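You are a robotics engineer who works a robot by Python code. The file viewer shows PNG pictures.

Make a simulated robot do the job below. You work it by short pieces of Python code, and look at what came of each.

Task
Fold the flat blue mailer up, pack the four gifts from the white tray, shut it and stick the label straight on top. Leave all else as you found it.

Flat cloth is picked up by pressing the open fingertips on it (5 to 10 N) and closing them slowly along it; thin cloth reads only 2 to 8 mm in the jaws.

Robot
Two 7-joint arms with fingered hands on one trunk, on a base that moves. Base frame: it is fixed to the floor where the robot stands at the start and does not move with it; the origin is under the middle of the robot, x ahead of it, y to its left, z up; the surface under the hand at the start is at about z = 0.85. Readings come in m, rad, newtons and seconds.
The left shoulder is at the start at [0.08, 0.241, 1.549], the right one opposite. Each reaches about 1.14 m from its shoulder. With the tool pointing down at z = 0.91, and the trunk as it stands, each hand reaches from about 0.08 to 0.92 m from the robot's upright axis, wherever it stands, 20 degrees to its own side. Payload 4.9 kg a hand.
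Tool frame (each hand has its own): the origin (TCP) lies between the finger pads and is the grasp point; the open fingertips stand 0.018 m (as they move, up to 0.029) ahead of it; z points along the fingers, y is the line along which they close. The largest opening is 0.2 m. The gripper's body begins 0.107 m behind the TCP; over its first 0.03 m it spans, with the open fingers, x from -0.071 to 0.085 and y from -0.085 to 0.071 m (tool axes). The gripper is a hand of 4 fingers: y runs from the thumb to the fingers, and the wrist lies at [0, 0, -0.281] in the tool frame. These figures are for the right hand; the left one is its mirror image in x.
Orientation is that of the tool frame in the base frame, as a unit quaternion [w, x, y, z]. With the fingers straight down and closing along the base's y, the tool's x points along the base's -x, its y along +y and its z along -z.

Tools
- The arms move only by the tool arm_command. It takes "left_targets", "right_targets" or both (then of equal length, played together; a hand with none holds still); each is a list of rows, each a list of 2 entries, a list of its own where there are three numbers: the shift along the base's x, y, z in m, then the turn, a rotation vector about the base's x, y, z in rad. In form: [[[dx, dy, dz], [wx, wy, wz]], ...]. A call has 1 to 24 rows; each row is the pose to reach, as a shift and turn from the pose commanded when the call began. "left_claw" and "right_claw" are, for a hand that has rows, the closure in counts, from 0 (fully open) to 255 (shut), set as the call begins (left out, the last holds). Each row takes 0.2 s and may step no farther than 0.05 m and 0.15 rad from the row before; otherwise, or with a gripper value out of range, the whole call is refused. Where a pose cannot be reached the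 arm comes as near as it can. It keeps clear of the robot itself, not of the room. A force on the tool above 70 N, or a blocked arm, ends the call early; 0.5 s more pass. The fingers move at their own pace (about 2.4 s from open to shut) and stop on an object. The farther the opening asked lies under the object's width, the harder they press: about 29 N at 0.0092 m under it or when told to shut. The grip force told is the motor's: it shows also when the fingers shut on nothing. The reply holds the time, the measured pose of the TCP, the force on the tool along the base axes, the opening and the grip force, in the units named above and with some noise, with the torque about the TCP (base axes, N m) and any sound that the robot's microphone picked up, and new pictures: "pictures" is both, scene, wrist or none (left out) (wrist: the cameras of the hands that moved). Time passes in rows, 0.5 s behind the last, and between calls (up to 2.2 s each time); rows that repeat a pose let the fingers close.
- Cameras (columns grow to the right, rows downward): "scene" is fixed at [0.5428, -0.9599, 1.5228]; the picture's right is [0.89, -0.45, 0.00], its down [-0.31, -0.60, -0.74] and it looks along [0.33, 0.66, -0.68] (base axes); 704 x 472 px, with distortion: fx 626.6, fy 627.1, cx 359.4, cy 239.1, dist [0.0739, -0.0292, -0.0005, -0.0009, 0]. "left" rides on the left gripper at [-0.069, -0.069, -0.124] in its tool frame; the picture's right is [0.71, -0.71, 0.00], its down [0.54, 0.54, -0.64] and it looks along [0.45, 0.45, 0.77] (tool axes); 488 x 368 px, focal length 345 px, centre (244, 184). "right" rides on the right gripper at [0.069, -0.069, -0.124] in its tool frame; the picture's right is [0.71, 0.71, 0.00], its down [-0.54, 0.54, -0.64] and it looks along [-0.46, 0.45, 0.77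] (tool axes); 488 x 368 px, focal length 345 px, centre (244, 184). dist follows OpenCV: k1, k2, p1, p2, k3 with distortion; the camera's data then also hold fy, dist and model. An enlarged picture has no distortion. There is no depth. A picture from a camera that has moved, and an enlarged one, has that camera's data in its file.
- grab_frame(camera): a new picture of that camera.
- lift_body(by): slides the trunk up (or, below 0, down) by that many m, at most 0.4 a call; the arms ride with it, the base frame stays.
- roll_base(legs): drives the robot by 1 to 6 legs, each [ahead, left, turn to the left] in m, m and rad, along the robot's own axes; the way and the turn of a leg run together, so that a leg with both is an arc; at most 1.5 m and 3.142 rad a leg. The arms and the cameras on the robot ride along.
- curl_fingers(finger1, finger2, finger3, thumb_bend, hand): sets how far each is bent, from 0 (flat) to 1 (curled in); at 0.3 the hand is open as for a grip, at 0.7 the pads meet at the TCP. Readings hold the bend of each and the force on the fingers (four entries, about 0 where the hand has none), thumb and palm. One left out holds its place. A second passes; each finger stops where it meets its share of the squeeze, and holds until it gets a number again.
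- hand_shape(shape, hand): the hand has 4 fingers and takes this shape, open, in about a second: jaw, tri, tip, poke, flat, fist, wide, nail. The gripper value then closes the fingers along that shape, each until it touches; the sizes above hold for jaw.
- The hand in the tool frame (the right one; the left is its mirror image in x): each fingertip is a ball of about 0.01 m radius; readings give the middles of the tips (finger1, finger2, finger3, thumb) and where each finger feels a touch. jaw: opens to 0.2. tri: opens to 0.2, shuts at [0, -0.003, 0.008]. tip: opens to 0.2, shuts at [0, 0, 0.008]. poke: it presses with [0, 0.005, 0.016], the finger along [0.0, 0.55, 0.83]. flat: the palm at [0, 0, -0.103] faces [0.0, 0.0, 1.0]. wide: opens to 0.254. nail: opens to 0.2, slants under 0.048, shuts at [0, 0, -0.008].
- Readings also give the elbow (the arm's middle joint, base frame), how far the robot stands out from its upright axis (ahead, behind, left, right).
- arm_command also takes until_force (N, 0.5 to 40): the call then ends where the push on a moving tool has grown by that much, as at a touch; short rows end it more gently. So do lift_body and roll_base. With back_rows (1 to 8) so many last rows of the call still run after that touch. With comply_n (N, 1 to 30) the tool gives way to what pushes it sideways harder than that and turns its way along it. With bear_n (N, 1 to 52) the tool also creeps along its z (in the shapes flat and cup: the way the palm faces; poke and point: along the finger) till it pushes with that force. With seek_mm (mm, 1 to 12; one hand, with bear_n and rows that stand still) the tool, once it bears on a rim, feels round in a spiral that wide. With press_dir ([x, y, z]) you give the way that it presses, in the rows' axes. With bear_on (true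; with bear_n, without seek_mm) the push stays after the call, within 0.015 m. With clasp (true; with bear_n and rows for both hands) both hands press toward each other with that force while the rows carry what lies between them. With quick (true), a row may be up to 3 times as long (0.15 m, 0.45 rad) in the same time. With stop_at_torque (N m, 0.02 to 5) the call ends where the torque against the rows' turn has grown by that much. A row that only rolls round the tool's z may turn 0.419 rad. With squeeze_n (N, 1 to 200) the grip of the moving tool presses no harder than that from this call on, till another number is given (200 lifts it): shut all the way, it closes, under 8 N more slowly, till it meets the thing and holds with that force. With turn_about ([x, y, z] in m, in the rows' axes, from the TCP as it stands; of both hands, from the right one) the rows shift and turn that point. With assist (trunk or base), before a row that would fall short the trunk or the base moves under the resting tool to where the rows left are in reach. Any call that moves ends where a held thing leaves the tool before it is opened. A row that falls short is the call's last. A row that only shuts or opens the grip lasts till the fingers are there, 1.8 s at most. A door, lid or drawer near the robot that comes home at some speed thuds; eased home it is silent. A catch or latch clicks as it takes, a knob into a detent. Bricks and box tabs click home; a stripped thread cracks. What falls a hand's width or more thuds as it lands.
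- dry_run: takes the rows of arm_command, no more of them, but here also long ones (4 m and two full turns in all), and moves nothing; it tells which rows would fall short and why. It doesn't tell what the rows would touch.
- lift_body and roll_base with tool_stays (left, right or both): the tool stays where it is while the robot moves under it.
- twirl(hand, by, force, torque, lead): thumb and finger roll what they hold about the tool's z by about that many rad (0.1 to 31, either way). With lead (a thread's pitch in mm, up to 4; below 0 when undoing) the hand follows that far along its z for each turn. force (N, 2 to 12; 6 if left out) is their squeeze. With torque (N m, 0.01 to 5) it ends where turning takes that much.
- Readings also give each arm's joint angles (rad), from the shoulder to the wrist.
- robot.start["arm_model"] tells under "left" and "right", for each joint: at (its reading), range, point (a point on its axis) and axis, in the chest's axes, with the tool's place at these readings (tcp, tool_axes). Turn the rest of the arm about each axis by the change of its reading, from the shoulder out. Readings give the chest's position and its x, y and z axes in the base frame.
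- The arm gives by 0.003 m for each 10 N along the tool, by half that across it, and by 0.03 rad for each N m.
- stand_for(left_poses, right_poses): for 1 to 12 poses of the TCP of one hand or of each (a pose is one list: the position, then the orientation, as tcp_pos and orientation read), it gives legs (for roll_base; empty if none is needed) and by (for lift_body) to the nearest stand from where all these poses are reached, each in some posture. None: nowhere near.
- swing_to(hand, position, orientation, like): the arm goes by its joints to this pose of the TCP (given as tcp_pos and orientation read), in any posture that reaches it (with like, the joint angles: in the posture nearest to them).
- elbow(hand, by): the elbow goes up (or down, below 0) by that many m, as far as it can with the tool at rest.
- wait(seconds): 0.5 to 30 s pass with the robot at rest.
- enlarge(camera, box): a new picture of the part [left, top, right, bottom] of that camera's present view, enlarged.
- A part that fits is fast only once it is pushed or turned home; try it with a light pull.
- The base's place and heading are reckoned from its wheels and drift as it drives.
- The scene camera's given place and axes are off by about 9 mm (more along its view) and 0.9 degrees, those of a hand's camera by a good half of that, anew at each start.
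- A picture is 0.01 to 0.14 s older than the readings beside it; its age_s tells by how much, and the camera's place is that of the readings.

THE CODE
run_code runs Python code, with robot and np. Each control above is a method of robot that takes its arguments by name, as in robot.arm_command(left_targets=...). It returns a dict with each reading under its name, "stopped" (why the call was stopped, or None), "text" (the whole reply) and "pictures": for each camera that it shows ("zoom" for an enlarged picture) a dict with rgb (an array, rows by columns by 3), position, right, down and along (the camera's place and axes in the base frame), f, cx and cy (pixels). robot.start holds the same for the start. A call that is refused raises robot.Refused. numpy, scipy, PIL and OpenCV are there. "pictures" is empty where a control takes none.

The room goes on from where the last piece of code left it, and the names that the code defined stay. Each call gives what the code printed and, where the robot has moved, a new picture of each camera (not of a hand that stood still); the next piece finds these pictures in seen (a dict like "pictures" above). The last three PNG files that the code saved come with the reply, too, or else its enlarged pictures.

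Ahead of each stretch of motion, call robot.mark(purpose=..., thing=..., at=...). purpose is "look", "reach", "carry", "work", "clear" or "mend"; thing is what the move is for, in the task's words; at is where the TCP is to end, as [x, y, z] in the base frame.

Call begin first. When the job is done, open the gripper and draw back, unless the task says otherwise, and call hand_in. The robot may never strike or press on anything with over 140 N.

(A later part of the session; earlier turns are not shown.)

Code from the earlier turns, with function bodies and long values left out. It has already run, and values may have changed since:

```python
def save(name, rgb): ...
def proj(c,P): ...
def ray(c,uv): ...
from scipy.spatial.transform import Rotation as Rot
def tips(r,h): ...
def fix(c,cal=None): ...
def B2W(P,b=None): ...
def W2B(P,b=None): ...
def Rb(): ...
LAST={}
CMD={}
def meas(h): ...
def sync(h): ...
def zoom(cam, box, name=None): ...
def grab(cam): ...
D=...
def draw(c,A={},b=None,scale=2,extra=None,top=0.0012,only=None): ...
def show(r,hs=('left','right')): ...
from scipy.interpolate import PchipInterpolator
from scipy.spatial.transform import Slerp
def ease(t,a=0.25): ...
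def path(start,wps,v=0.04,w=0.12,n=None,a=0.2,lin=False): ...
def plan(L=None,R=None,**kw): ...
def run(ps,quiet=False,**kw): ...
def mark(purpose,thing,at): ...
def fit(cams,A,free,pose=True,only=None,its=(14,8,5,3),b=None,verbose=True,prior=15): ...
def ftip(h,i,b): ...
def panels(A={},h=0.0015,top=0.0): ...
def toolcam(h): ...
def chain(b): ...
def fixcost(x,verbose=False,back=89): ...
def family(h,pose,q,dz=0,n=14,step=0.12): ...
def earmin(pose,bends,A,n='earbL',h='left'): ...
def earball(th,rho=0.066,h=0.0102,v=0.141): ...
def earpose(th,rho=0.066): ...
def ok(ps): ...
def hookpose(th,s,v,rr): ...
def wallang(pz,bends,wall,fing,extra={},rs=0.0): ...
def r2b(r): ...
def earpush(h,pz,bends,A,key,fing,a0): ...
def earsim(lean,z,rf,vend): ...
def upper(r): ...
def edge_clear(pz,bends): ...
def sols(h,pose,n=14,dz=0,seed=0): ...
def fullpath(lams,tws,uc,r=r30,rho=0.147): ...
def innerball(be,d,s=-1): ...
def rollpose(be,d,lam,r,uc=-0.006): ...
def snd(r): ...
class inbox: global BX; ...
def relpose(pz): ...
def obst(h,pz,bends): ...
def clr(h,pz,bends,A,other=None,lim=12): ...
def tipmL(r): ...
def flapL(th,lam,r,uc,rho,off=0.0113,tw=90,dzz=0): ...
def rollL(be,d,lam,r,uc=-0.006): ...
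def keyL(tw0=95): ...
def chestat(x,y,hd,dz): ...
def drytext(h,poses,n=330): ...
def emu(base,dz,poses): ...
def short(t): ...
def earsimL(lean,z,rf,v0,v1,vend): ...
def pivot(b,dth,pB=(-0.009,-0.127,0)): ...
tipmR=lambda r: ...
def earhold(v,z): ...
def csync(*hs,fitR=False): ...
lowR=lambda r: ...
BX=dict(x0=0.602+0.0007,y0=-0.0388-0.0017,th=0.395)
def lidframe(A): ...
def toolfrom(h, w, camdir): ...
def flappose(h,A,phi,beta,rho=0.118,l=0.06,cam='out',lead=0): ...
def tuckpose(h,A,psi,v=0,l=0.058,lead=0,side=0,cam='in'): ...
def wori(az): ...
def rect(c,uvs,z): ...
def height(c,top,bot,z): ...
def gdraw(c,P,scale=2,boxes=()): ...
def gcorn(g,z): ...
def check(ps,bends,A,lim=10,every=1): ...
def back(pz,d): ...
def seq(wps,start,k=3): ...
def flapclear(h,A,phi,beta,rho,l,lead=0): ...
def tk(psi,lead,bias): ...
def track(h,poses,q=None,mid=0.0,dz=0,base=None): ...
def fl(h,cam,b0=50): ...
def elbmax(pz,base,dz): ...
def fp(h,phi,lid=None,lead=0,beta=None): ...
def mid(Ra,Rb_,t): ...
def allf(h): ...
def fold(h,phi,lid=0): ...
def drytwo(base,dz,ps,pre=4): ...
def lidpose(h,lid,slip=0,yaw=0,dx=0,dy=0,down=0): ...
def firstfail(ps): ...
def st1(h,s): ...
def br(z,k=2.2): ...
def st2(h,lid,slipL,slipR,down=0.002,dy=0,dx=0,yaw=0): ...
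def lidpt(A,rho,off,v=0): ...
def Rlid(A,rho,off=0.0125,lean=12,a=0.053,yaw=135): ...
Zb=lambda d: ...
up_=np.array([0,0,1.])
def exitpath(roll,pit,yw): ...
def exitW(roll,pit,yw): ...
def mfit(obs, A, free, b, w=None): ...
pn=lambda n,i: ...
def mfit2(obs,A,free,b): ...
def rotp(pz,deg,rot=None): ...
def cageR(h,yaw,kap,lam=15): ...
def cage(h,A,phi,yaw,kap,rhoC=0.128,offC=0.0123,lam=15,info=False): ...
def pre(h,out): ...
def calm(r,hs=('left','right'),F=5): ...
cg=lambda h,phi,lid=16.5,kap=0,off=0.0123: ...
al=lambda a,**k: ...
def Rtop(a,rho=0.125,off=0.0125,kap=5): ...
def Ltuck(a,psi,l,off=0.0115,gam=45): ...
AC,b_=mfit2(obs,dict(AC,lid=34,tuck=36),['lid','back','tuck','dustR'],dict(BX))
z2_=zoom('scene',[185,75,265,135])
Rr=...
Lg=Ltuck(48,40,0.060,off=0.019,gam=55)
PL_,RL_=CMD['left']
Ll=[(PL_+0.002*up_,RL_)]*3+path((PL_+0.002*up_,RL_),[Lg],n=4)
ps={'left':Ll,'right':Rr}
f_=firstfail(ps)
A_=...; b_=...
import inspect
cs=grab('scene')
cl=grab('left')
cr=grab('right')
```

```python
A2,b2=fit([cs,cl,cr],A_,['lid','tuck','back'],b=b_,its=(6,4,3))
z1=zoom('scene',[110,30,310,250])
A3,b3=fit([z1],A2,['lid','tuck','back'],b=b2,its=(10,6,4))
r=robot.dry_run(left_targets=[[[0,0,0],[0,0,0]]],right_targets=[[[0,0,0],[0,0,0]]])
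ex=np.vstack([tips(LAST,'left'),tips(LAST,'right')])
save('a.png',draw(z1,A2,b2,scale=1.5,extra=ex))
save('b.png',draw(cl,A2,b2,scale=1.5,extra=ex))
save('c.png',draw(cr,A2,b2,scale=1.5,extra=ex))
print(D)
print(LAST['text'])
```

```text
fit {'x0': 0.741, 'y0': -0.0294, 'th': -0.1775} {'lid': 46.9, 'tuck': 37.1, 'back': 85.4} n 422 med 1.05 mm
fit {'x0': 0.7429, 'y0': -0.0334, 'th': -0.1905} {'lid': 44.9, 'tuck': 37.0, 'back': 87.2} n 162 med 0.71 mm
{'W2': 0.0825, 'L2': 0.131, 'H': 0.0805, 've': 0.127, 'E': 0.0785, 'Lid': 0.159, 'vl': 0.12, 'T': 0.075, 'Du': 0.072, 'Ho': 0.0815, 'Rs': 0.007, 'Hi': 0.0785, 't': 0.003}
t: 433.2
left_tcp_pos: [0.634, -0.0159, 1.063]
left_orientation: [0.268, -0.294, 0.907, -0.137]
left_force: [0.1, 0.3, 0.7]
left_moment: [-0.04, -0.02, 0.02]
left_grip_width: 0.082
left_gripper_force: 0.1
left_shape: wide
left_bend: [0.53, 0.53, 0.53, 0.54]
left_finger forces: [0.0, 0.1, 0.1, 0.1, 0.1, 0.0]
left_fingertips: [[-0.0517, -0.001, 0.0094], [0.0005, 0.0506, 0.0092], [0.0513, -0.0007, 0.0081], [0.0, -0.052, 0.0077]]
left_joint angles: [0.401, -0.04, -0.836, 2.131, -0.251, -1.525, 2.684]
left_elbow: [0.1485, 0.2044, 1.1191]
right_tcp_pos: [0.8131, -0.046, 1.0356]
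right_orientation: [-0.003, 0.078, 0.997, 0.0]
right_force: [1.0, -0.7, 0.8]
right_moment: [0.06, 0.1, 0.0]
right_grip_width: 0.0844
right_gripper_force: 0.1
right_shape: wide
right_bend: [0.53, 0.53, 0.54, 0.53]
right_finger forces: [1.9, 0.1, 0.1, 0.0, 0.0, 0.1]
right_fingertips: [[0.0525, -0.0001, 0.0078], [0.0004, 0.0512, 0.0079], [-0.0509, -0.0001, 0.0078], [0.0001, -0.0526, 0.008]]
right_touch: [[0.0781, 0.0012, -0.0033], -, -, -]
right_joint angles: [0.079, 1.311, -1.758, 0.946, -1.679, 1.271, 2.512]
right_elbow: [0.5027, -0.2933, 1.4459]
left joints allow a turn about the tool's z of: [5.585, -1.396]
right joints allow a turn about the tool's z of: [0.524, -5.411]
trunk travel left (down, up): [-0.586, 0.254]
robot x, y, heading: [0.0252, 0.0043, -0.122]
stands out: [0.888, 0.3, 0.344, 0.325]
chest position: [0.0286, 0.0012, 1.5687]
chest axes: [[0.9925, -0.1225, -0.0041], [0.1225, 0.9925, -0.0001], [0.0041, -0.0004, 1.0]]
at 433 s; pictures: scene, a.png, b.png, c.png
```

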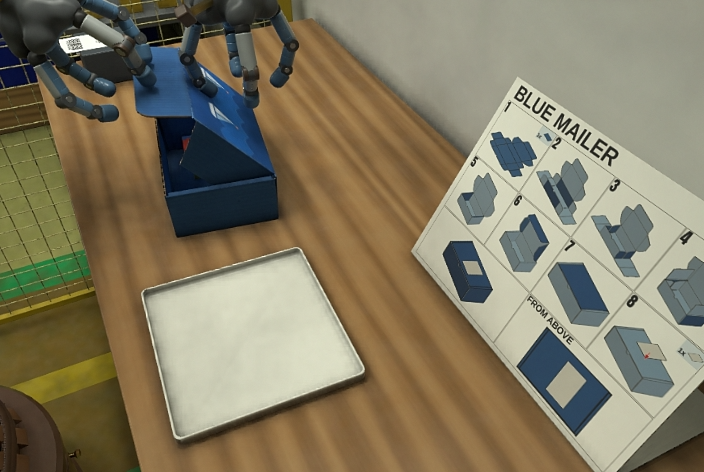

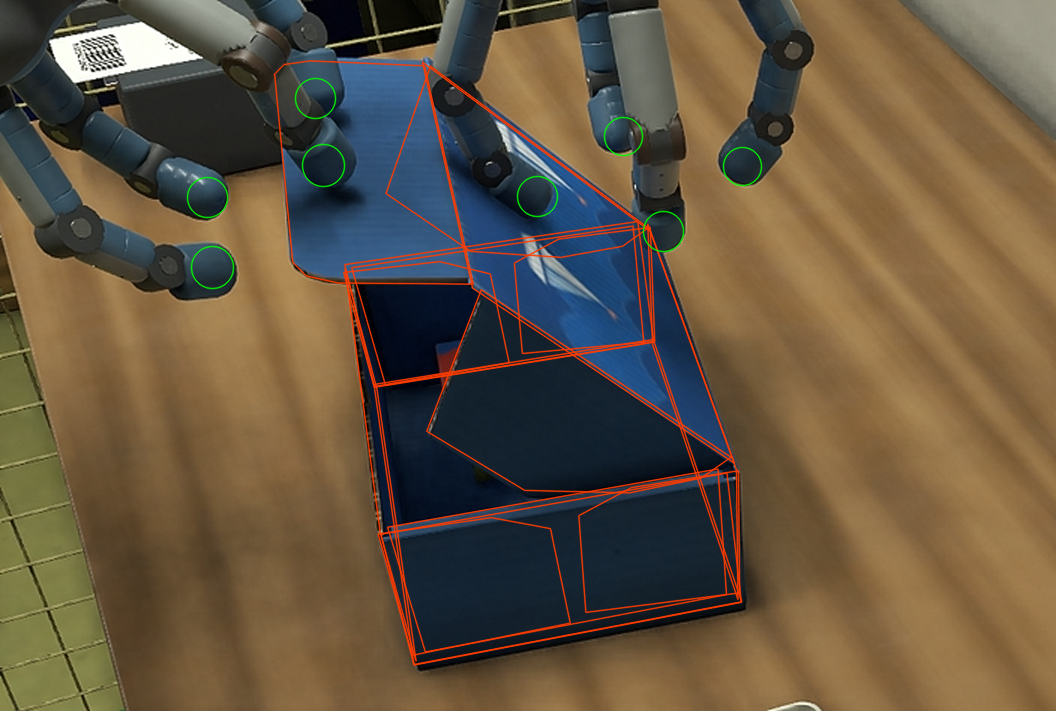

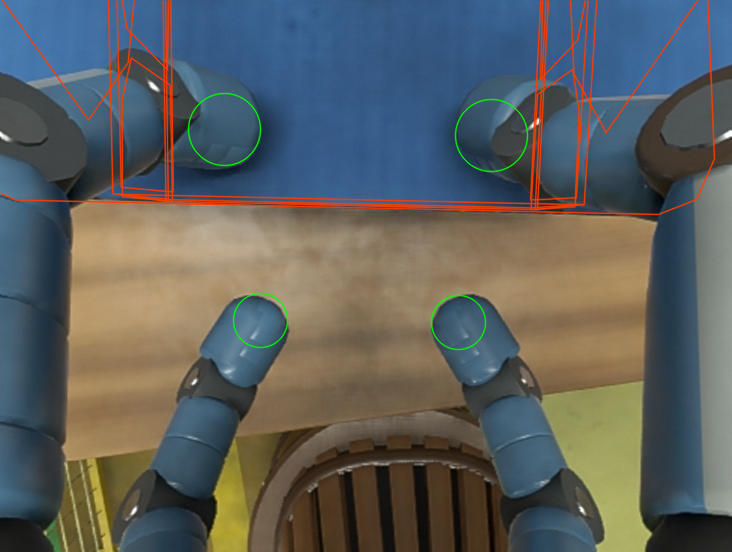

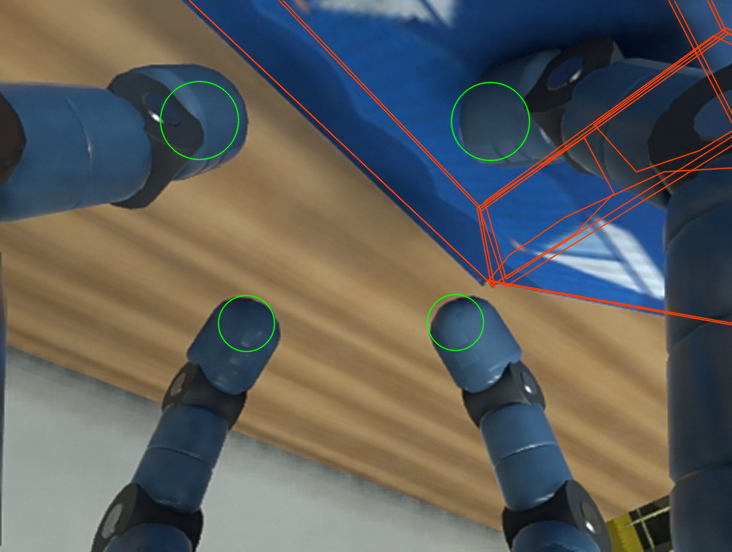

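```python
BX.update(x0=0.742,y0=-0.032,th=-0.182); AC['back']=86.3; AC['tuck']=37
def lidco(P,a):
    Hh_,rh_,dh_=lidframe(al(a)); Q=W2B(P)-Hh_; return np.round(np.c_[Q@rh_,-(Q@dh_),Q[:,1]]*1e3,1)
print(lidco(tips(LAST,'right'),47.7))
print(W2B(tips(LAST,'left'))*1e3)
for rho,off in[(0.118,0.012),(0.118,0.016)]:
    print(W2B(Rtop(47.7,rho,off,0)[0])*1e3, W2B(CMD['right'][0])*1e3)
W=[Ltuck(48,40,0.060,gam=55),Ltuck(48,60,0.058,gam=52),Ltuck(48,90,0.052,gam=48),Ltuck(48,115,0.048,gam=45)]
ps=plan(L=W,v=0.012,w=0.06)
print(len(ps['left']),firstfail(ps))
for w_ in W: 
    print((W2B(w_[0])*1e3).round(1))
check(ps,{'left':0.53,'right':0.53},al(48,tuck=115),lim=10)
```

```text
[[116.4  14.3  -2.4]
 [ 82.   51.6  50.3]
 [ 46.4  90.4   0.3]
 [ 79.9  53.8 -53.5]]
[[ -74.0718   32.9722  226.186 ]
 [-134.2546   31.1239  184.2092]
 [-132.9069  -41.0596  185.3387]
 [ -73.7531  -39.6597  227.3197]]
[ 69.1549  -0.     185.1848] [ 73.0236   0.159  185.644 ]
[ 72.1135  -0.     187.8769] [ 73.0236   0.159  185.644 ]
10 {}
[-111.2    0.   205.2]
[-111.7    0.   182.8]
[-97.7   0.  155.1]
[-79.7  -0.  140. ]
  8 ['l:f1.2-tuck 2']
  9 ['l:f4.2-tuck -0']
at 433 s; pictures: scene
```

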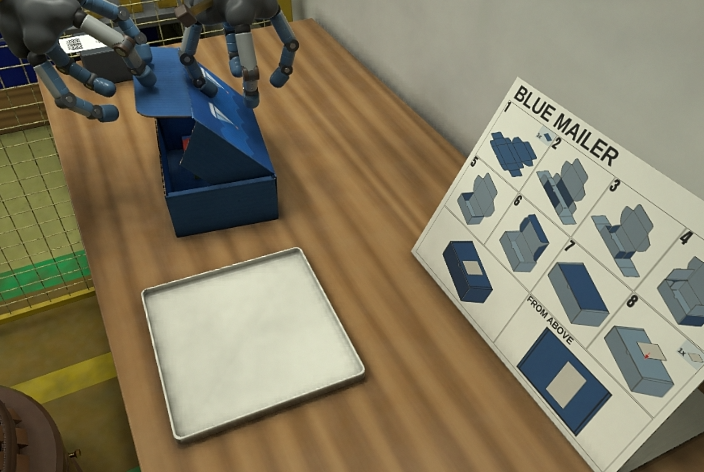

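```python
A=al(0,tuck=90); A['back']=90; A['lid']=90
P=panels(A)
for k in ['lid','tuck','dustL','front']: print(k,(P[k]*1e3).round(1).tolist())
for a in [48,40,35,30,27,24,20,15,10,5,0]:
    o=[]
    for psi in [90,95,100,105,110,115]:
        Hh_,rh_,dh_=lidframe(al(a)); p=np.radians(psi); e=rh_*np.cos(p)+dh_*np.sin(p)
        t=Hh_+D['Lid']*rh_+0.075*e; o.append('%5.0f/%3.0f'%(t[0]*1e3,t[2]*1e3))
    print(a,o)
```

```text
lid [[82.5, -120.0, 82.0], [82.5, 120.0, 82.0], [-76.5, 120.0, 82.0], [-76.5, -120.0, 82.0]]
tuck [[-76.5, -116.0, 82.0], [-76.5, 116.0, 82.0], [-76.5, 116.0, 25.0], [-76.5, 110.0, 12.0], [-76.5, 98.0, 7.0], [-76.5, -98.0, 7.0], [-76.5, -110.0, 12.0], [-76.5, -116.0, 25.0]]
dustL [[79.5, 120.0, 82.0], [75.5, 120.0, 64.0], [52.5, 120.0, 37.0], [10.5, 120.0, 9.0], [-46.5, 120.0, 9.0], [-72.5, 120.0, 82.0]]
front [[-82.5, -127.0, 1.5], [-82.5, 127.0, 1.5], [-83.9, 127.0, 82.0], [-83.9, -127.0, 82.0]]
48 ['  -74/150', '  -70/145', '  -65/141', '  -60/137', '  -54/134', '  -48/131']
40 ['  -82/127', '  -77/123', '  -72/119', '  -66/116', '  -60/114', '  -54/112']
35 ['  -86/112', '  -80/108', '  -74/105', '  -68/103', '  -62/101', '  -56/ 99']
30 ['  -88/ 96', '  -82/ 93', '  -76/ 91', '  -69/ 89', '  -63/ 87', '  -57/ 87']
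27 ['  -88/ 87', '  -82/ 84', '  -76/ 82', '  -70/ 81', '  -63/ 80', '  -57/ 79']
24 ['  -88/ 78', '  -82/ 76', '  -76/ 74', '  -69/ 72', '  -63/ 72', '  -56/ 72']
20 ['  -87/ 66', '  -81/ 64', '  -75/ 62', '  -68/ 61', '  -62/ 61', '  -55/ 61']
15 ['  -85/ 51', '  -79/ 49', '  -72/ 48', '  -66/ 48', '  -59/ 48', '  -53/ 49']
10 ['  -82/ 36', '  -75/ 35', '  -69/ 34', '  -62/ 35', '  -56/ 36', '  -49/ 37']
5 ['  -77/ 21', '  -71/ 21', '  -64/ 21', '  -58/ 22', '  -51/ 23', '  -45/ 25']
0 ['  -71/  7', '  -65/  7', '  -58/  8', '  -52/  9', '  -46/ 11', '  -40/ 14']
at 433 s; pictures: none, as the robot has not moved
```

```python
W=[Ltuck(48,40,0.060,gam=55),Ltuck(48,60,0.058,gam=52),Ltuck(48,90,0.052,gam=48),Ltuck(48,112,0.048,gam=45)]
ps=plan(L=W,v=0.012,w=0.06)
mark('work','tuck flap of the blue mailer',W[-1][0])
r=run(ps,until_force=6)
show(r,('right',)); print(r.get('left_touch'),r.get('right_touch'))
z1=zoom('scene',[110,30,310,250]); ex=np.vstack([tips(r,'left'),tips(r,'right')])
save('a.png',draw(z1,al(48,tuck=112),None,scale=1.5,extra=ex))
```

```text
t 437.0 stopped None | sound: []
  left tcpB [-83.6  -0.1 142.7] F_B [-2.3  0.1  2.2] w 0.0826 bend [0.53, 0.53, 0.53, 0.54] ff [3.2, 0.0, 0.0, 0.0, 0.1, 0.0]
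    tipsB [[-52.4, 37.2, 163.0], [-102.9, 35.3, 110.8], [-103.0, -36.9, 111.6], [-51.8, -36.8, 163.1]] q [0.41, -0.18, -0.75, 1.98, -0.33, -1.08, 2.62] elb [0.0883, 0.1903, 1.1276]
    left off by [-1.8 -0.1  1.2] mm 0.008 rad
t 437.0 stopped None | sound: []
  right tcpB [ 72.6  -0.8 184.8] F_B [ 0.2 -0.1 -0.5] w 0.0841 bend [0.54, 0.53, 0.54, 0.53] ff [0.4, 0.0, 0.1, 0.0, 0.0, 0.1]
    tipsB [[21.4, -1.8, 177.1], [70.9, 50.4, 176.9], [123.5, 0.4, 176.9], [73.9, -53.4, 176.8]] q [0.08, 1.31, -1.76, 0.95, -1.68, 1.27, 2.52] elb [0.5037, -0.2927, 1.4453]
[[-0.0505, 0.0061, 0.019], None, None, None] [[0.0571, 0.0002, 0.0149], None, None, None]
at 437 s; pictures: scene, left, a.png
```

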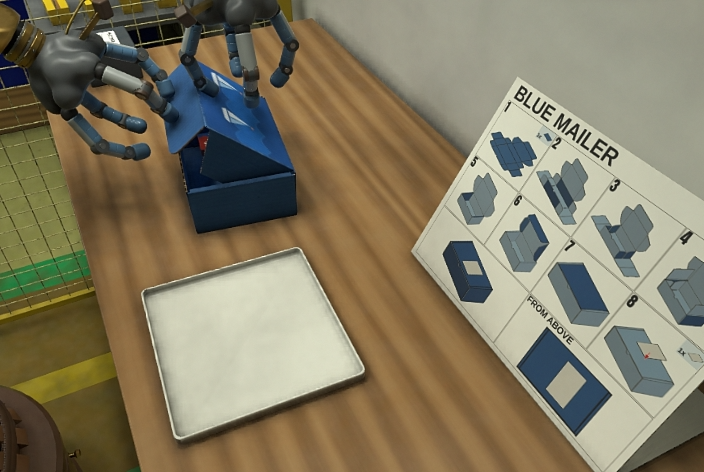

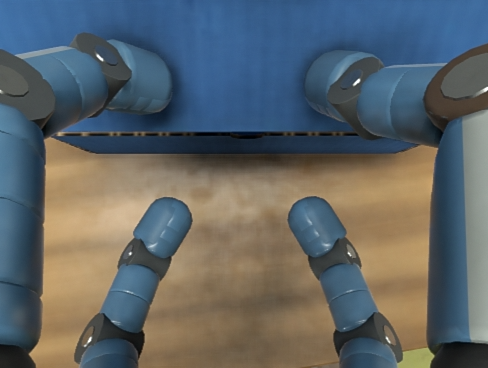

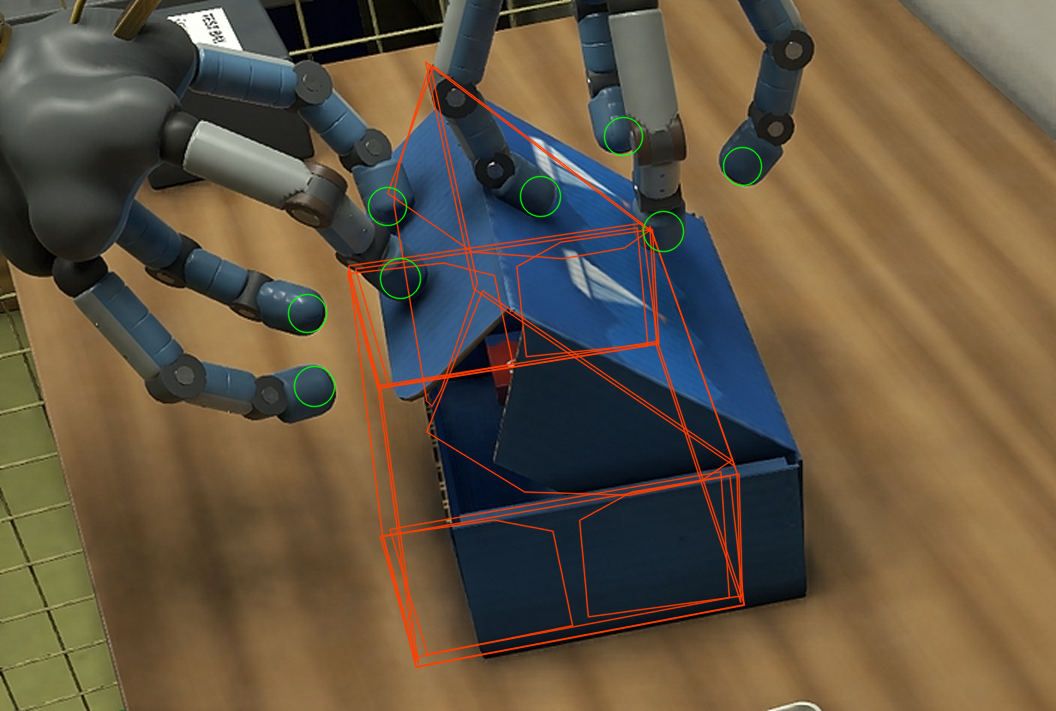

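```python
cs=grab('scene'); cl=grab('left'); cr=grab('right'); z1=zoom('scene',[130,40,330,250])
b0=dict(BX); d=Rb()@np.array([0.032,0,0]); b0['x0']+=d[0]; b0['y0']+=d[1]
A0=al(38,tuck=75)
A2,b2=fit([z1],A0,['lid','tuck'],b=b0,its=(20,14,8,5))
A2,b2=fit([cs,cl,cr],A2,['lid','tuck','back'],b=b2,its=(8,5,3))
A3,b3=fit([z1],A2,['lid','tuck','back'],b=b2,its=(10,6,4))
ex=np.vstack([tips(LAST,'left'),tips(LAST,'right')])
save('a.png',draw(z1,A2,b2,scale=1.5,extra=ex))
save('b.png',draw(cl,A2,b2,scale=1.5,extra=ex))
save('c.png',draw(cr,A2,b2,scale=1.5,extra=ex))
```

```text
fit {'x0': 0.7718, 'y0': -0.037, 'th': -0.1719} {'lid': 53.8, 'tuck': 77.8} n 169 med 1.00 mm
fit {'x0': 0.773, 'y0': -0.0391, 'th': -0.1817} {'lid': 52.9, 'tuck': 78.6, 'back': 87.3} n 389 med 1.10 mm
fit {'x0': 0.7714, 'y0': -0.0374, 'th': -0.1704} {'lid': 54.8, 'tuck': 76.8, 'back': 85.5} n 166 med 1.02 mm
at 437 s; pictures: a.png, b.png, c.png
```

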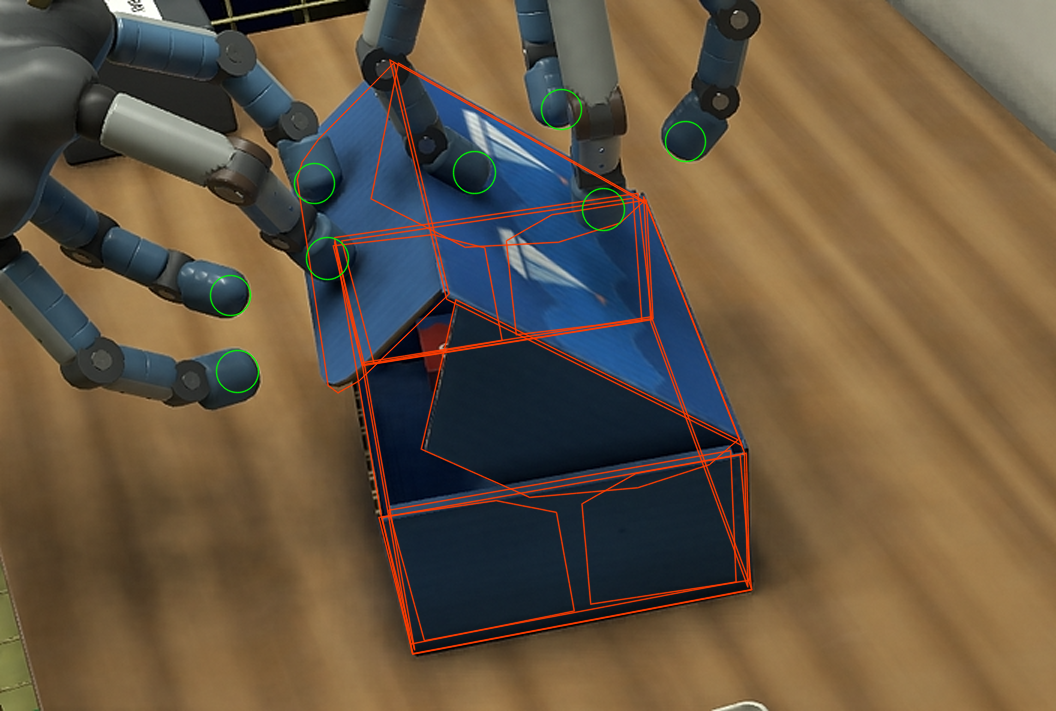

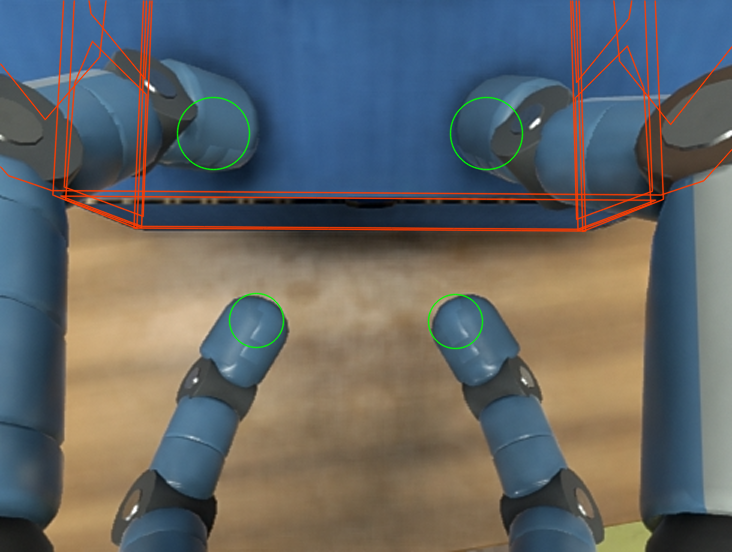

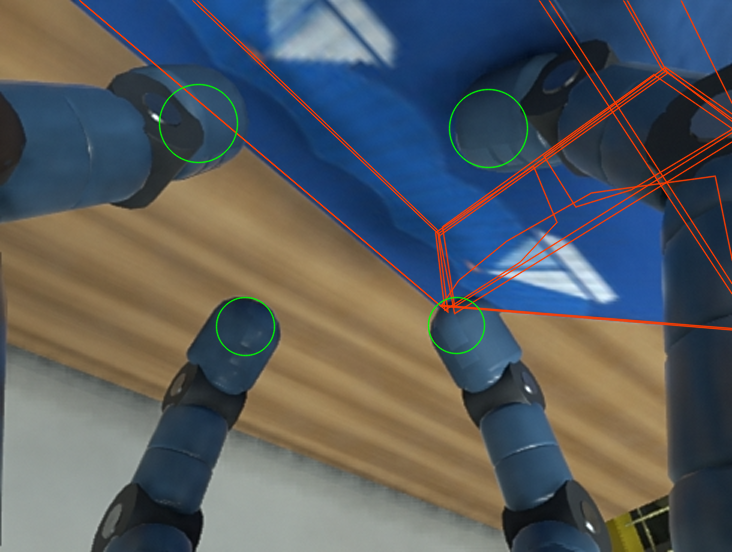

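```python
BX.update(x0=0.772,y0=-0.038,th=-0.177); AC['back']=86.5
def tuckco(P,a,psi):
    Hh_,rh_,dh_=lidframe(al(a)); p=np.radians(psi); e=rh_*np.cos(p)+dh_*np.sin(p); n=rh_*np.sin(p)-dh_*np.cos(p)
    Q=W2B(P)-Hh_-D['Lid']*rh_; return np.round(np.c_[Q@e,Q@n,Q[:,1]]*1e3,1)
print(lidco(tips(LAST,'right'),39.8)); print(tuckco(tips(LAST,'left'),39.8,78))
def sim2(Lp,Rp,a0,p0,mu=0.6,mt=0.4,Mt=lambda p:0.15+0.002*(p-78),Ml=lambda a:0.24+0.002*(40-a),rad=0.0115,verbose=True):
    # Lp,Rp: tip centre paths (u,z) in the start box frame; overdamped dynamics with stick-slip springs
    k=1500.; x=np.array([0.,np.radians(a0),np.radians(p0)]); sL=sR=None; sb=0.; Hh=lidframe(al(0))[0][[0,2]]; out=[]
    aL=aR=None; rotL=rotR=0
    N=len(Lp)
    for i in range(N-1):
        for j in range(1500):
            t=j/1500; PL=Lp[i]*(1-t)+Lp[i+1]*t; PR=Rp[i]*(1-t)+Rp[i+1]*t
            H=Hh+[x[0],0]; th=np.pi-x[1]; rh=np.array([np.cos(th),np.sin(th)]); dh=np.array([-rh[1],rh[0]])
            C=H+0.159*rh; e=rh*np.cos(x[2])+dh*np.sin(x[2]); n=rh*np.sin(x[2])-dh*np.cos(x[2])
            l=(PL-C)@e; F=max(0,k*(rad-(PL-C)@n)); s=l+rad*(th+x[2])
            if aL is None: aL=s
            f=np.clip(k*(s-aL),-mu*F,mu*F); aL=s-f/k
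            FL=-F*n+f*e
            rho=(PR-H)@rh; NR=max(0,k*(rad+(PR-H)@dh)); s=rho+rad*th
            if aR is None: aR=s
            fr=np.clip(k*(s-aR),-mu*NR,mu*NR); aR=s-fr/k
            FR=NR*dh+fr*rh
            cr=lambda a,b:a[0]*b[1]-a[1]*b[0]
            cap=mt*max(0.1,2.4-FL[1]-FR[1]); ft=np.clip(5000*(x[0]-sb),-cap,cap); sb=x[0]-ft/5000
            Qb=FL[0]+FR[0]-ft; Qth=cr(C+l*e-H,FL)+rho*NR-Ml(np.degrees(x[1])); Qp=F*l-Mt(np.degrees(x[2]))
            x=x+np.array([Qb/20000,-Qth/200,Qp/20])
        out.append([x[0]*1e3,np.degrees(x[1]),np.degrees(x[2]),l*1e3,F,f,rho*1e3,NR,fr,*( (C+0.075*e-[x[0],0])*1e3)])
    return np.array(out)
def lt(a,psi,l,off=0.0115):
    Hh_,rh_,dh_=lidframe(al(a)); p=np.radians(psi); e=rh_*np.cos(p)+dh_*np.sin(p); n=rh_*np.sin(p)-dh_*np.cos(p)
    return (Hh_+D['Lid']*rh_+l*e+off*n)[[0,2]]
rt=lambda a,rho,off=0.0115:lidpt(al(a),rho,off)[[0,2]]
np.set_printoptions(suppress=True,linewidth=160)
pl=[(39.8,78,.048,.133),(38,88,.043,.136),(35,98,.039,.139),(31,106,.035,.141),(27,107,.032,.142),(22,105,.028,.143)]
for mu,mt in[(0.6,0.4),(0.45,0.35),(0.9,0.35)]:
    print(mu,mt); print(sim2([lt(a,p,l,0.0095) for a,p,l,_ in pl],[rt(a,rho,0.0105) for a,_,_,rho in pl],39.8,78,mu,mt).round(1))
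```

```text
[[135.2  11.4  -1.3]
 [ 96.8  43.   50.7]
 [ 56.6  76.5   0.5]
 [ 94.9  44.5 -53.1]]
[[ 50.5  13.4  38.1]
 [122.5   3.7  36.4]
 [122.3   4.6 -35.8]
 [ 50.3  13.4 -35.9]]
0.6 0.4
[[  0.2  38.4  87.4  44.3   3.9  -2.3 136.2   3.    1.8 -86.4 123.9]
 [  0.2  35.7  96.6  41.2   4.6  -2.7 139.3   4.1   2.4 -78.2 109. ]
 [  0.1  32.  103.4  38.3   5.3  -3.2 141.3   5.3   3.2 -71.4  95.1]
 [  0.1  28.1 103.5  35.6   5.6  -3.4 142.3   5.7   3.4 -71.7  84.1]
 [  0.2  23.1 100.4  31.9   6.1  -3.6 143.4   5.8   3.5 -75.3  71.1]]
0.45 0.35
[[   2.5   37.5   84.4   43.9    3.7   -1.7  137.9    2.1    1.   -90.   124.1]
 [  18.2   31.1   72.5   42.9    3.1   -1.4  153.5    1.3    0.6 -105.   114.3]
 [  32.4   25.1   58.8   45.     2.5   -0.5  168.5    0.2    0.1 -119.   107.5]
 [  34.7   21.5   54.2   45.1    2.3   -0.6  172.7    0.3    0.1 -123.6   99.6]
 [  35.1   17.5   49.1   45.     2.    -0.9  175.2    0.6    0.3 -128.1   90.4]]
0.9 0.35
[[  0.1  38.4  87.6  44.3   3.9  -2.3 136.1   3.    2.7 -86.2 123.8]
 [ -0.1  35.8  97.   41.5   4.6  -2.9 139.1   4.4   3.9 -77.7 109.2]
 [ -1.8  32.5 106.   38.8   5.4  -3.2 139.7   5.6   4.9 -68.   95.4]
 [ -3.8  29.2 109.3  37.    5.8  -3.9 139.    6.7   4.8 -64.3  85.4]
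 [ -6.   25.  110.4  34.9   6.2  -5.5 138.    8.8   4.6 -62.7  74.2]]
at 437 s; pictures: none, as the robot has not moved
```

```python
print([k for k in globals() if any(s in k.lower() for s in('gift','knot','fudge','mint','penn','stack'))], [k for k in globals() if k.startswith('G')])
for rho in [0.085,0.06]:
    pl=[(39.8,78,.049,rho),(38,88,.046,rho),(35,99,.043,rho),(31,108,.040,rho),(27,110,.037,rho),(22,107,.033,rho)]
    for mu,mt,eo in[(0.6,0.4,0),(0.45,0.35,0),(0.9,0.35,0),(0.6,0.35,0.003),(0.6,0.35,-0.003)]:
        o=sim2([lt(a,p,l,0.0095) for a,p,l,_ in pl],[rt(a,rho,0.0105+(eo if a<39 else 0)) for a,_,_,rho in pl],39.8,78,mu,mt)
        print(rho,mu,mt,eo); print(o[2:].round(1))
```

```text
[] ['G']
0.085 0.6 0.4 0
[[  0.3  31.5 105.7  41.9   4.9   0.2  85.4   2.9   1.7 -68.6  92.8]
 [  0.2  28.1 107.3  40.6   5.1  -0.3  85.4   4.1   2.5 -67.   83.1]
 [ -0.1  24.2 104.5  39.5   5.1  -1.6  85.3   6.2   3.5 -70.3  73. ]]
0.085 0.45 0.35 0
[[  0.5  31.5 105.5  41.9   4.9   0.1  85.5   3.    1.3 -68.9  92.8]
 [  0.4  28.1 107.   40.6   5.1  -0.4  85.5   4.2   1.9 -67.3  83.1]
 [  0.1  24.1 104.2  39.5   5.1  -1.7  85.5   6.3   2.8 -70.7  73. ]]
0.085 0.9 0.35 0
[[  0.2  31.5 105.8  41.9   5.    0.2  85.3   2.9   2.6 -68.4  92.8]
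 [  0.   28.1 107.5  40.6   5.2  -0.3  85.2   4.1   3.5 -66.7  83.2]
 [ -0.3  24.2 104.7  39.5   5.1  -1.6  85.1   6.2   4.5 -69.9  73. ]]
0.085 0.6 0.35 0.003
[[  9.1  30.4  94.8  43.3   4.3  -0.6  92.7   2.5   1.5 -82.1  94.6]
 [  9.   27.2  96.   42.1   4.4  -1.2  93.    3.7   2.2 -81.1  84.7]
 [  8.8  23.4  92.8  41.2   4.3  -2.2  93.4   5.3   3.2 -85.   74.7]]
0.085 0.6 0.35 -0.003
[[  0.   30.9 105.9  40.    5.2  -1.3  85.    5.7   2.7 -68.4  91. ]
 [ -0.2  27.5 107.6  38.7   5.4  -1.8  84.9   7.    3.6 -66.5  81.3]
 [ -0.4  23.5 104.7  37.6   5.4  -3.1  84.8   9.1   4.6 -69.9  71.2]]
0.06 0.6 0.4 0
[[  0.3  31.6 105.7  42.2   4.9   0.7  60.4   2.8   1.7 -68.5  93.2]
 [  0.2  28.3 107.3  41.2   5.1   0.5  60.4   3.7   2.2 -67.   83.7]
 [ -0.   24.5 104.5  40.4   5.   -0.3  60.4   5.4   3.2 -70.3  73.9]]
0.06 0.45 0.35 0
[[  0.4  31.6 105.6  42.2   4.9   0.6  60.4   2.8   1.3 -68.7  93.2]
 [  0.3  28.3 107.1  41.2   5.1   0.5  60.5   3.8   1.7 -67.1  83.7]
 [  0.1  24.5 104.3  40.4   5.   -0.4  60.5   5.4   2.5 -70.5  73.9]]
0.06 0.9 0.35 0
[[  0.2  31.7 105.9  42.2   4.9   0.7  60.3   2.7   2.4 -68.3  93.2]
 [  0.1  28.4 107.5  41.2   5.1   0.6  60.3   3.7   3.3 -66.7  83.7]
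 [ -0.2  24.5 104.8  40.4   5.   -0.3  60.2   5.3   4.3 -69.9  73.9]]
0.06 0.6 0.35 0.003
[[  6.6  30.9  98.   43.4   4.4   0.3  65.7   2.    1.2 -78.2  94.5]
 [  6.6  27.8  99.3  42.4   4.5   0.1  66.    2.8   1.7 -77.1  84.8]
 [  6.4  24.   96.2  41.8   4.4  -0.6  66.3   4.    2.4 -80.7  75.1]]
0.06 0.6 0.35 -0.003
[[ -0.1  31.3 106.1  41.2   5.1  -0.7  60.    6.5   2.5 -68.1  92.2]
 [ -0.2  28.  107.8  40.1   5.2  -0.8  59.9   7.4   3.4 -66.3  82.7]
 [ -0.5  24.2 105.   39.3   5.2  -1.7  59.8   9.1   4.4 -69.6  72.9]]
at 437 s; pictures: none, as the robot has not moved
```

```python
WR=[Rtop(39.8,0.118,0.0140,0),Rtop(39.8,0.088,0.0140,0),Rtop(39.8,0.070,0.0112,0)]
psA=plan(R=WR,v=0.02)
pl=[(38,88,.046),(35,99,.043),(31,108,.040)]
WL=[Ltuck(a,p,l,off=0.0105,gam=45) for a,p,l in pl]; WR2=[Rtop(a,0.070,0.0095,0) for a,p,l in pl]
psB={'left':path(CMD['left'],WL,n=8),'right':path(psA['right'][-1],WR2,n=8)}
# same timing for both hands
def both(starts,Ws,n,a=0.2):
    out={}
    for h in Ws:
        W=[starts[h]]+Ws[h]; T=np.linspace(0,1,len(W)); f=PchipInterpolator(T,np.array([x[0] for x in W])); sl=Slerp(T,Rot.from_matrix([x[1] for x in W]))
        s=np.clip(ease(np.arange(1,n+1)/n,a),0,1); out[h]=list(zip(f(s),sl(s).as_matrix()))
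    return out
psB=both({'left':CMD['left'],'right':psA['right'][-1]},{'left':WL,'right':WR2},10)
full={'left':[CMD['left']]*len(psA['right'])+psB['left'],'right':psA['right']+psB['right']}
ff=firstfail(full); print(len(psA['right']),ff)
check({h:x[-1:] for h,x in psB.items()},{'left':0.53,'right':0.53},al(31,tuck=108),lim=10)
print((W2B(CMD['left'][0])*1e3).round(1),[(W2B(w[0])*1e3).round(1) for w in WL])
if not ff:
    mark('work','lid of the blue mailer',WR[-1][0])
    r=run(psA); show(r,('left',))
    if not r['stopped'] and np.linalg.norm(r['right_force'])<8:
        mark('work','tuck flap of the blue mailer',WL[-1][0])
        r=run(psB,until_force=12)
    print(r.get('left_touch'),r.get('right_touch'))
    z1=zoom('scene',[130,40,330,250]); ex=np.vstack([tips(r,'left'),tips(r,'right')])
    save('a.png',draw(z1,al(31,tuck=108),None,scale=1.5,extra=ex))
```

```text
5 {}
  0 ['l:f1.2-tuck -1', 'r:f1.2-lid -2']
[-112.3    1.   141.5] [array([-107.1,   -0. ,  130.9]), array([-102.8,    0. ,  118.7]), array([-99.8,   0. , 106.8])]
t 438.5 stopped None | sound: []
  right tcpB [ 93.    1.8 143.8] F_B [ 0.5 -0.1  1.2] w 0.0838 bend [0.53, 0.53, 0.54, 0.53] ff [1.7, 0.1, 0.0, 0.0, 0.0, 0.0]
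    tipsB [[41.8, 2.1, 136.1], [92.6, 53.0, 135.9], [143.9, 1.7, 135.9], [93.0, -50.8, 135.8]] q [-0.21, 1.24, -1.67, 0.31, -1.58, 1.22, 2.16] elb [0.4859, -0.1689, 1.4173]
    right off by [0.2 1.8 0.5] mm 0.002 rad
t 438.5 stopped None | sound: []
  left tcpB [-114.2    1.4  142.8] F_B [-2.4  0.7  2.6] w 0.0826 bend [0.54, 0.53, 0.53, 0.54] ff [2.6, 0.0, 0.0, 0.0, 0.3, 0.1]
    tipsB [[-83.4, 36.9, 162.8], [-133.4, 36.9, 110.9], [-133.8, -35.3, 111.7], [-82.7, -35.4, 163.2]] q [0.41, -0.18, -0.75, 1.98, -0.33, -1.08, 2.62] elb [0.0902, 0.1909, 1.125]
t 441.0 stopped None | sound: []
  left tcpB [-101.2   -1.6  105.4] F_B [-5.2  0.7  0.5] w 0.0837 bend [0.53, 0.53, 0.53, 0.53] ff [1.7, 0.0, 0.0, 0.0, 3.4, 0.0]
    tipsB [[-69.9, 34.9, 125.3], [-120.2, 33.8, 73.4], [-120.7, -38.4, 74.3], [-69.7, -37.6, 124.5]] q [0.42, -0.16, -0.75, 1.87, -0.33, -0.99, 2.66] elb [0.0992, 0.1898, 1.1237]
  right tcpB [ 86.    1.  135.6] F_B [4.9 0.1 3.4] w 0.0838 bend [0.54, 0.53, 0.54, 0.53] ff [5.3, 0.1, 0.0, 0.0, 0.1, 0.0]
    tipsB [[37.5, 1.2, 128.0], [85.6, 52.1, 127.6], [136.9, 0.8, 127.7], [85.8, -51.7, 127.7]] q [-0.15, 1.23, -1.7, 0.44, -1.61, 1.21, 2.24] elb [0.4932, -0.1945, 1.4139]
    left off by [-1.4 -1.6 -1.4] mm 0.002 rad
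    right off by [1.7 1.  1.6] mm 0.003 rad
[[-0.0508, -0.0057, 0.0198], None, None, [-0.0058, -0.0544, 0.018]] [[0.0541, 0.0011, 0.0159], None, None, None]
at 441 s; pictures: scene, right, left, a.png
```

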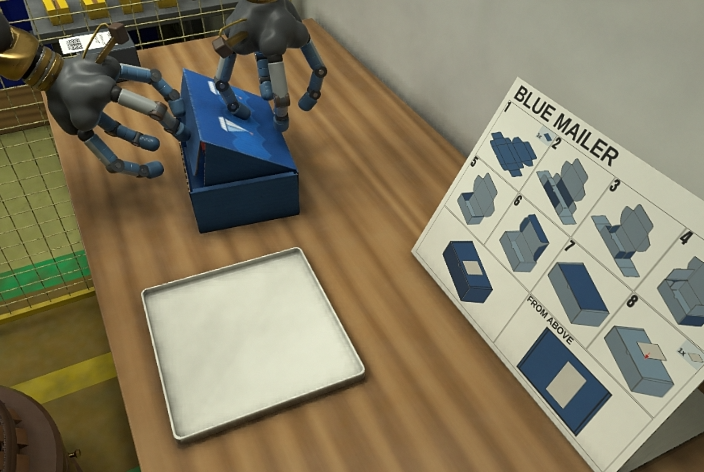

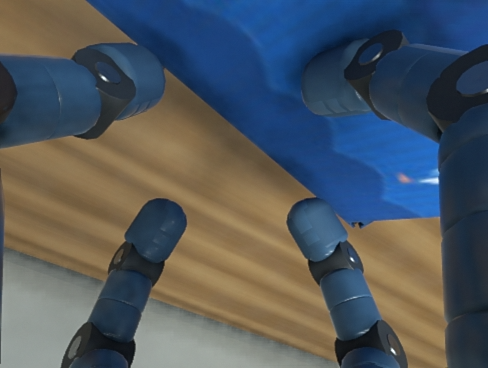

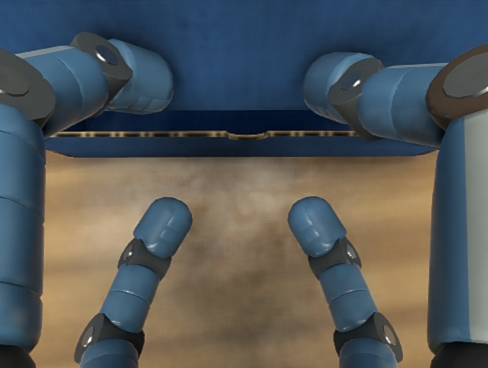

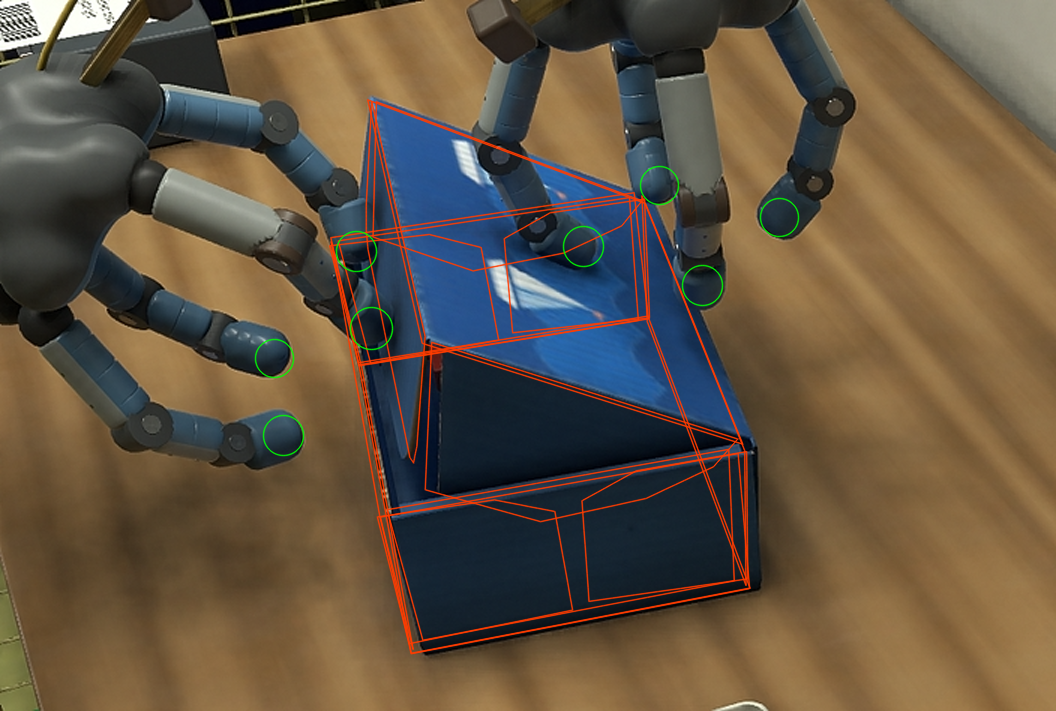

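```python
cs=grab('scene'); cl=grab('left'); cr=grab('right'); z1=zoom('scene',[130,40,330,250])
A2,b2=fit([cs,cl,cr],al(31,tuck=103),['lid','back'],b=dict(BX),its=(8,5,3))
A3,b3=fit([z1],A2,['lid','back'],b=b2,its=(10,6,4))
z2=zoom('scene',[170,120,250,210],'a.png')
ex=np.vstack([tips(LAST,'left'),tips(LAST,'right')])
save('b.png',draw(z2,A2,b2,scale=1.5,extra=ex,only=['tuck','front','lid']))
save('c.png',draw(cl,A2,b2,scale=2,only=['tuck','front']))
print(W2B(cl['position'])*1e3)
c=fix(cl)
for nm,uv in[('tuck edge',(244,110)),('wall top',(200,133)),('wall bottom',(244,156))]:
    o,d=c['position'],ray(c,np.array([uv],float))
    d=np.asarray(d).reshape(-1)[-3:]; oB=W2B(o); dB=Rb().T@d
    print(nm,[((oB+dB*(z-oB[2])/dB[2])*1e3).round(1).tolist() for z in(0.095,0.082,0.0)])
```

```text
fit {'x0': 0.778, 'y0': -0.0366, 'th': -0.1788} {'lid': 63.0, 'back': 87.5} n 356 med 1.11 mm
fit {'x0': 0.776, 'y0': -0.0367, 'th': -0.1688} {'lid': 64.0, 'back': 85.9} n 168 med 1.02 mm
[-117.9837    0.2293  262.7   ]
Traceback (most recent call last):
  File "code254", line 11, in <module>
    o,d=c['position'],ray(c,np.array([uv],float))
                      ~~~^^^^^^^^^^^^^^^^^^^^^^^^
  File "code3", line 16, in ray
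    x=(uv[0]-c['cx'])/c['f']; y=(uv[1]-c['cy'])/c.get('fy',c['f'])
                                 ~~^^^
IndexError: index 1 is out of bounds for axis 0 with size 1
at 441 s; pictures: a.png, b.png, c.png
```

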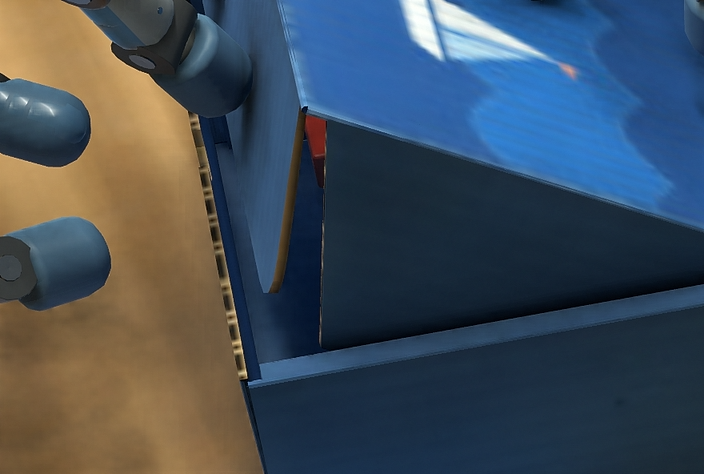

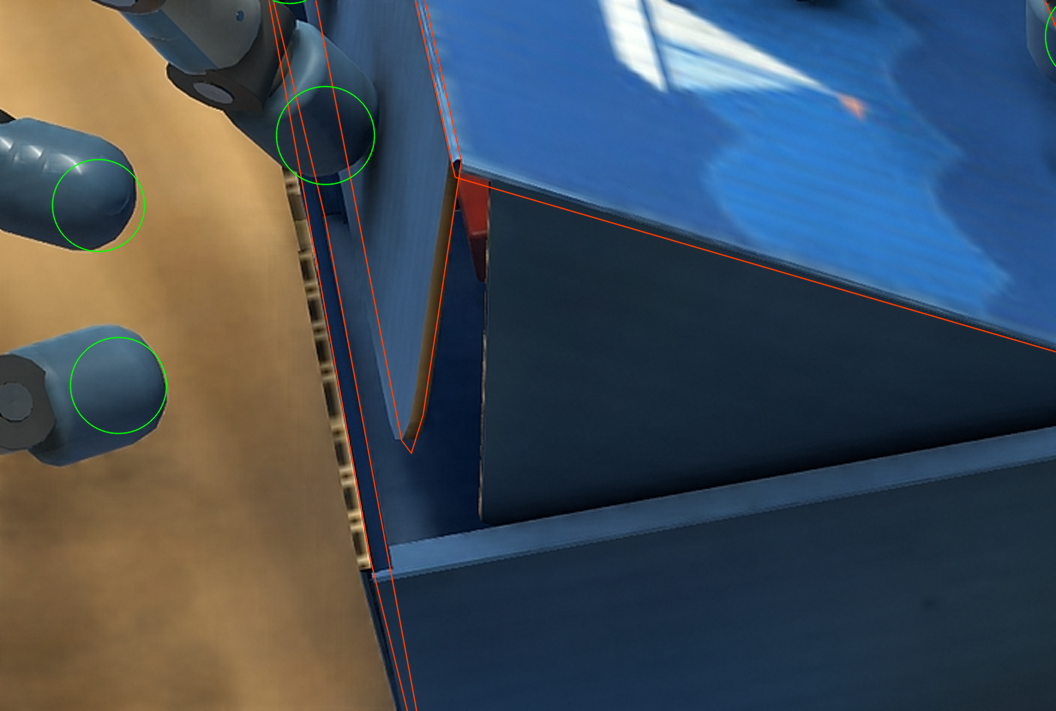

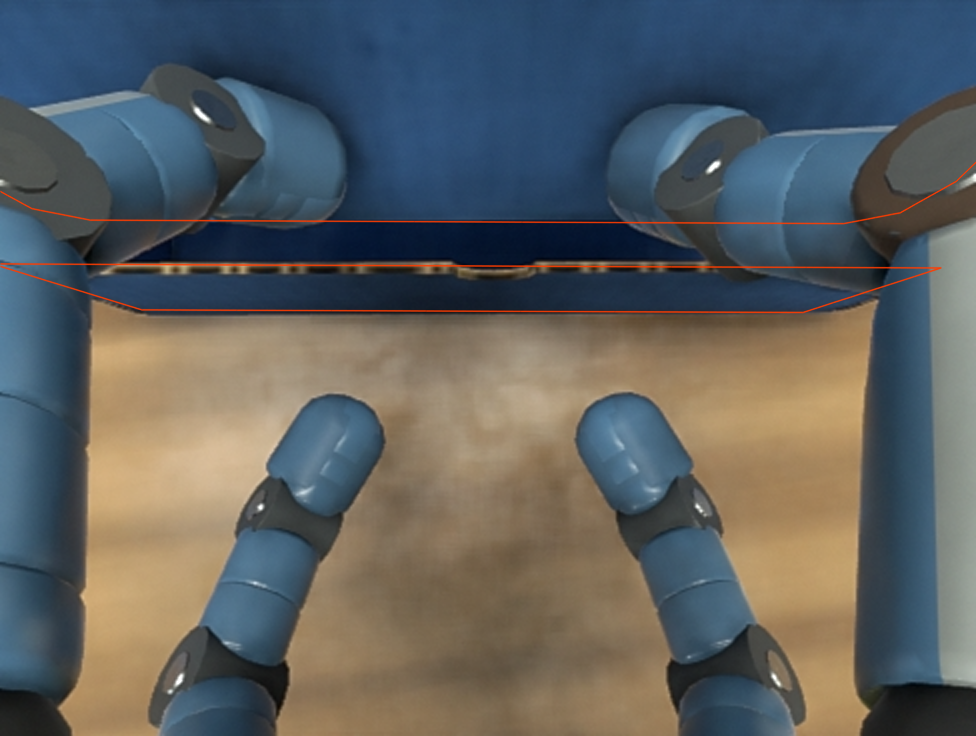

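```python
pl=[(27,109.5,.037),(22,108,.034)]
WL=[Ltuck(a,p,l,off=0.0105,gam=45) for a,p,l in pl]; WR2=[Rtop(a,0.070,0.0095,k) for (a,p,l),k in zip(pl,(-1,-2))]
psB=both(CMD,{'left':WL,'right':WR2},7)
ff=firstfail(psB); print(ff)
check({h:x[-1:] for h,x in psB.items()},{'left':0.53,'right':0.53},al(22,tuck=108),lim=14)
print((W2B(CMD['left'][0])*1e3).round(1),[(W2B(w[0])*1e3).round(1) for w in WL], (Rb().T@WR2[-1][1][:,2]).round(3))
if not ff:
    mark('work','tuck flap of the blue mailer',WL[-1][0])
    r=run(psB,until_force=8)
    print(r.get('left_touch'),r.get('right_touch'))
    z2=zoom('scene',[150,90,310,240],'a.png')
```

```text
{}
  0 ['l:f1.1-lid 12', 'l:f1.2-tuck -1', 'r:f1.2-lid -2']
[-99.8   0.  106.8] [array([-101.2,    0. ,   98.4]), array([-104.5,    0. ,   87.9])] [-0.035  0.    -0.999]
t 442.9 stopped None | sound: []
  left tcpB [-106.8   -0.7   86.3] F_B [-4.3  0.3 -1.2] w 0.0824 bend [0.53, 0.53, 0.53, 0.54] ff [0.2, 0.0, 0.1, 0.0, 3.9, 0.1]
    tipsB [[-75.3, 35.6, 106.2], [-125.8, 34.9, 54.4], [-126.7, -37.3, 55.2], [-75.5, -36.9, 105.2]] q [0.42, -0.18, -0.74, 1.84, -0.34, -0.94, 2.65] elb [0.0913, 0.1936, 1.1246]
  right tcpB [ 80.4  -1.1 124.8] F_B [6.1 0.3 5.9] w 0.0839 bend [0.54, 0.53, 0.54, 0.53] ff [8.5, 0.0, 0.0, 0.0, 0.0, 0.0]
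    tipsB [[30.2, 0.7, 118.1], [80.0, 50.1, 116.9], [131.0, -1.4, 115.2], [79.8, -53.7, 116.9]] q [-0.28, 1.21, -1.62, 0.17, -1.57, 1.23, 2.08] elb [0.4773, -0.1405, 1.4082]
    left off by [-2.3 -0.7 -1.6] mm 0.007 rad
    right off by [ 2.1 -1.1  1.7] mm 0.005 rad
[[-0.052, -0.0061, 0.0205], None, None, [-0.0065, -0.0542, 0.0188]] [[0.0486, -0.0018, 0.0188], None, None, None]
at 443 s; pictures: scene, right, left, a.png
```

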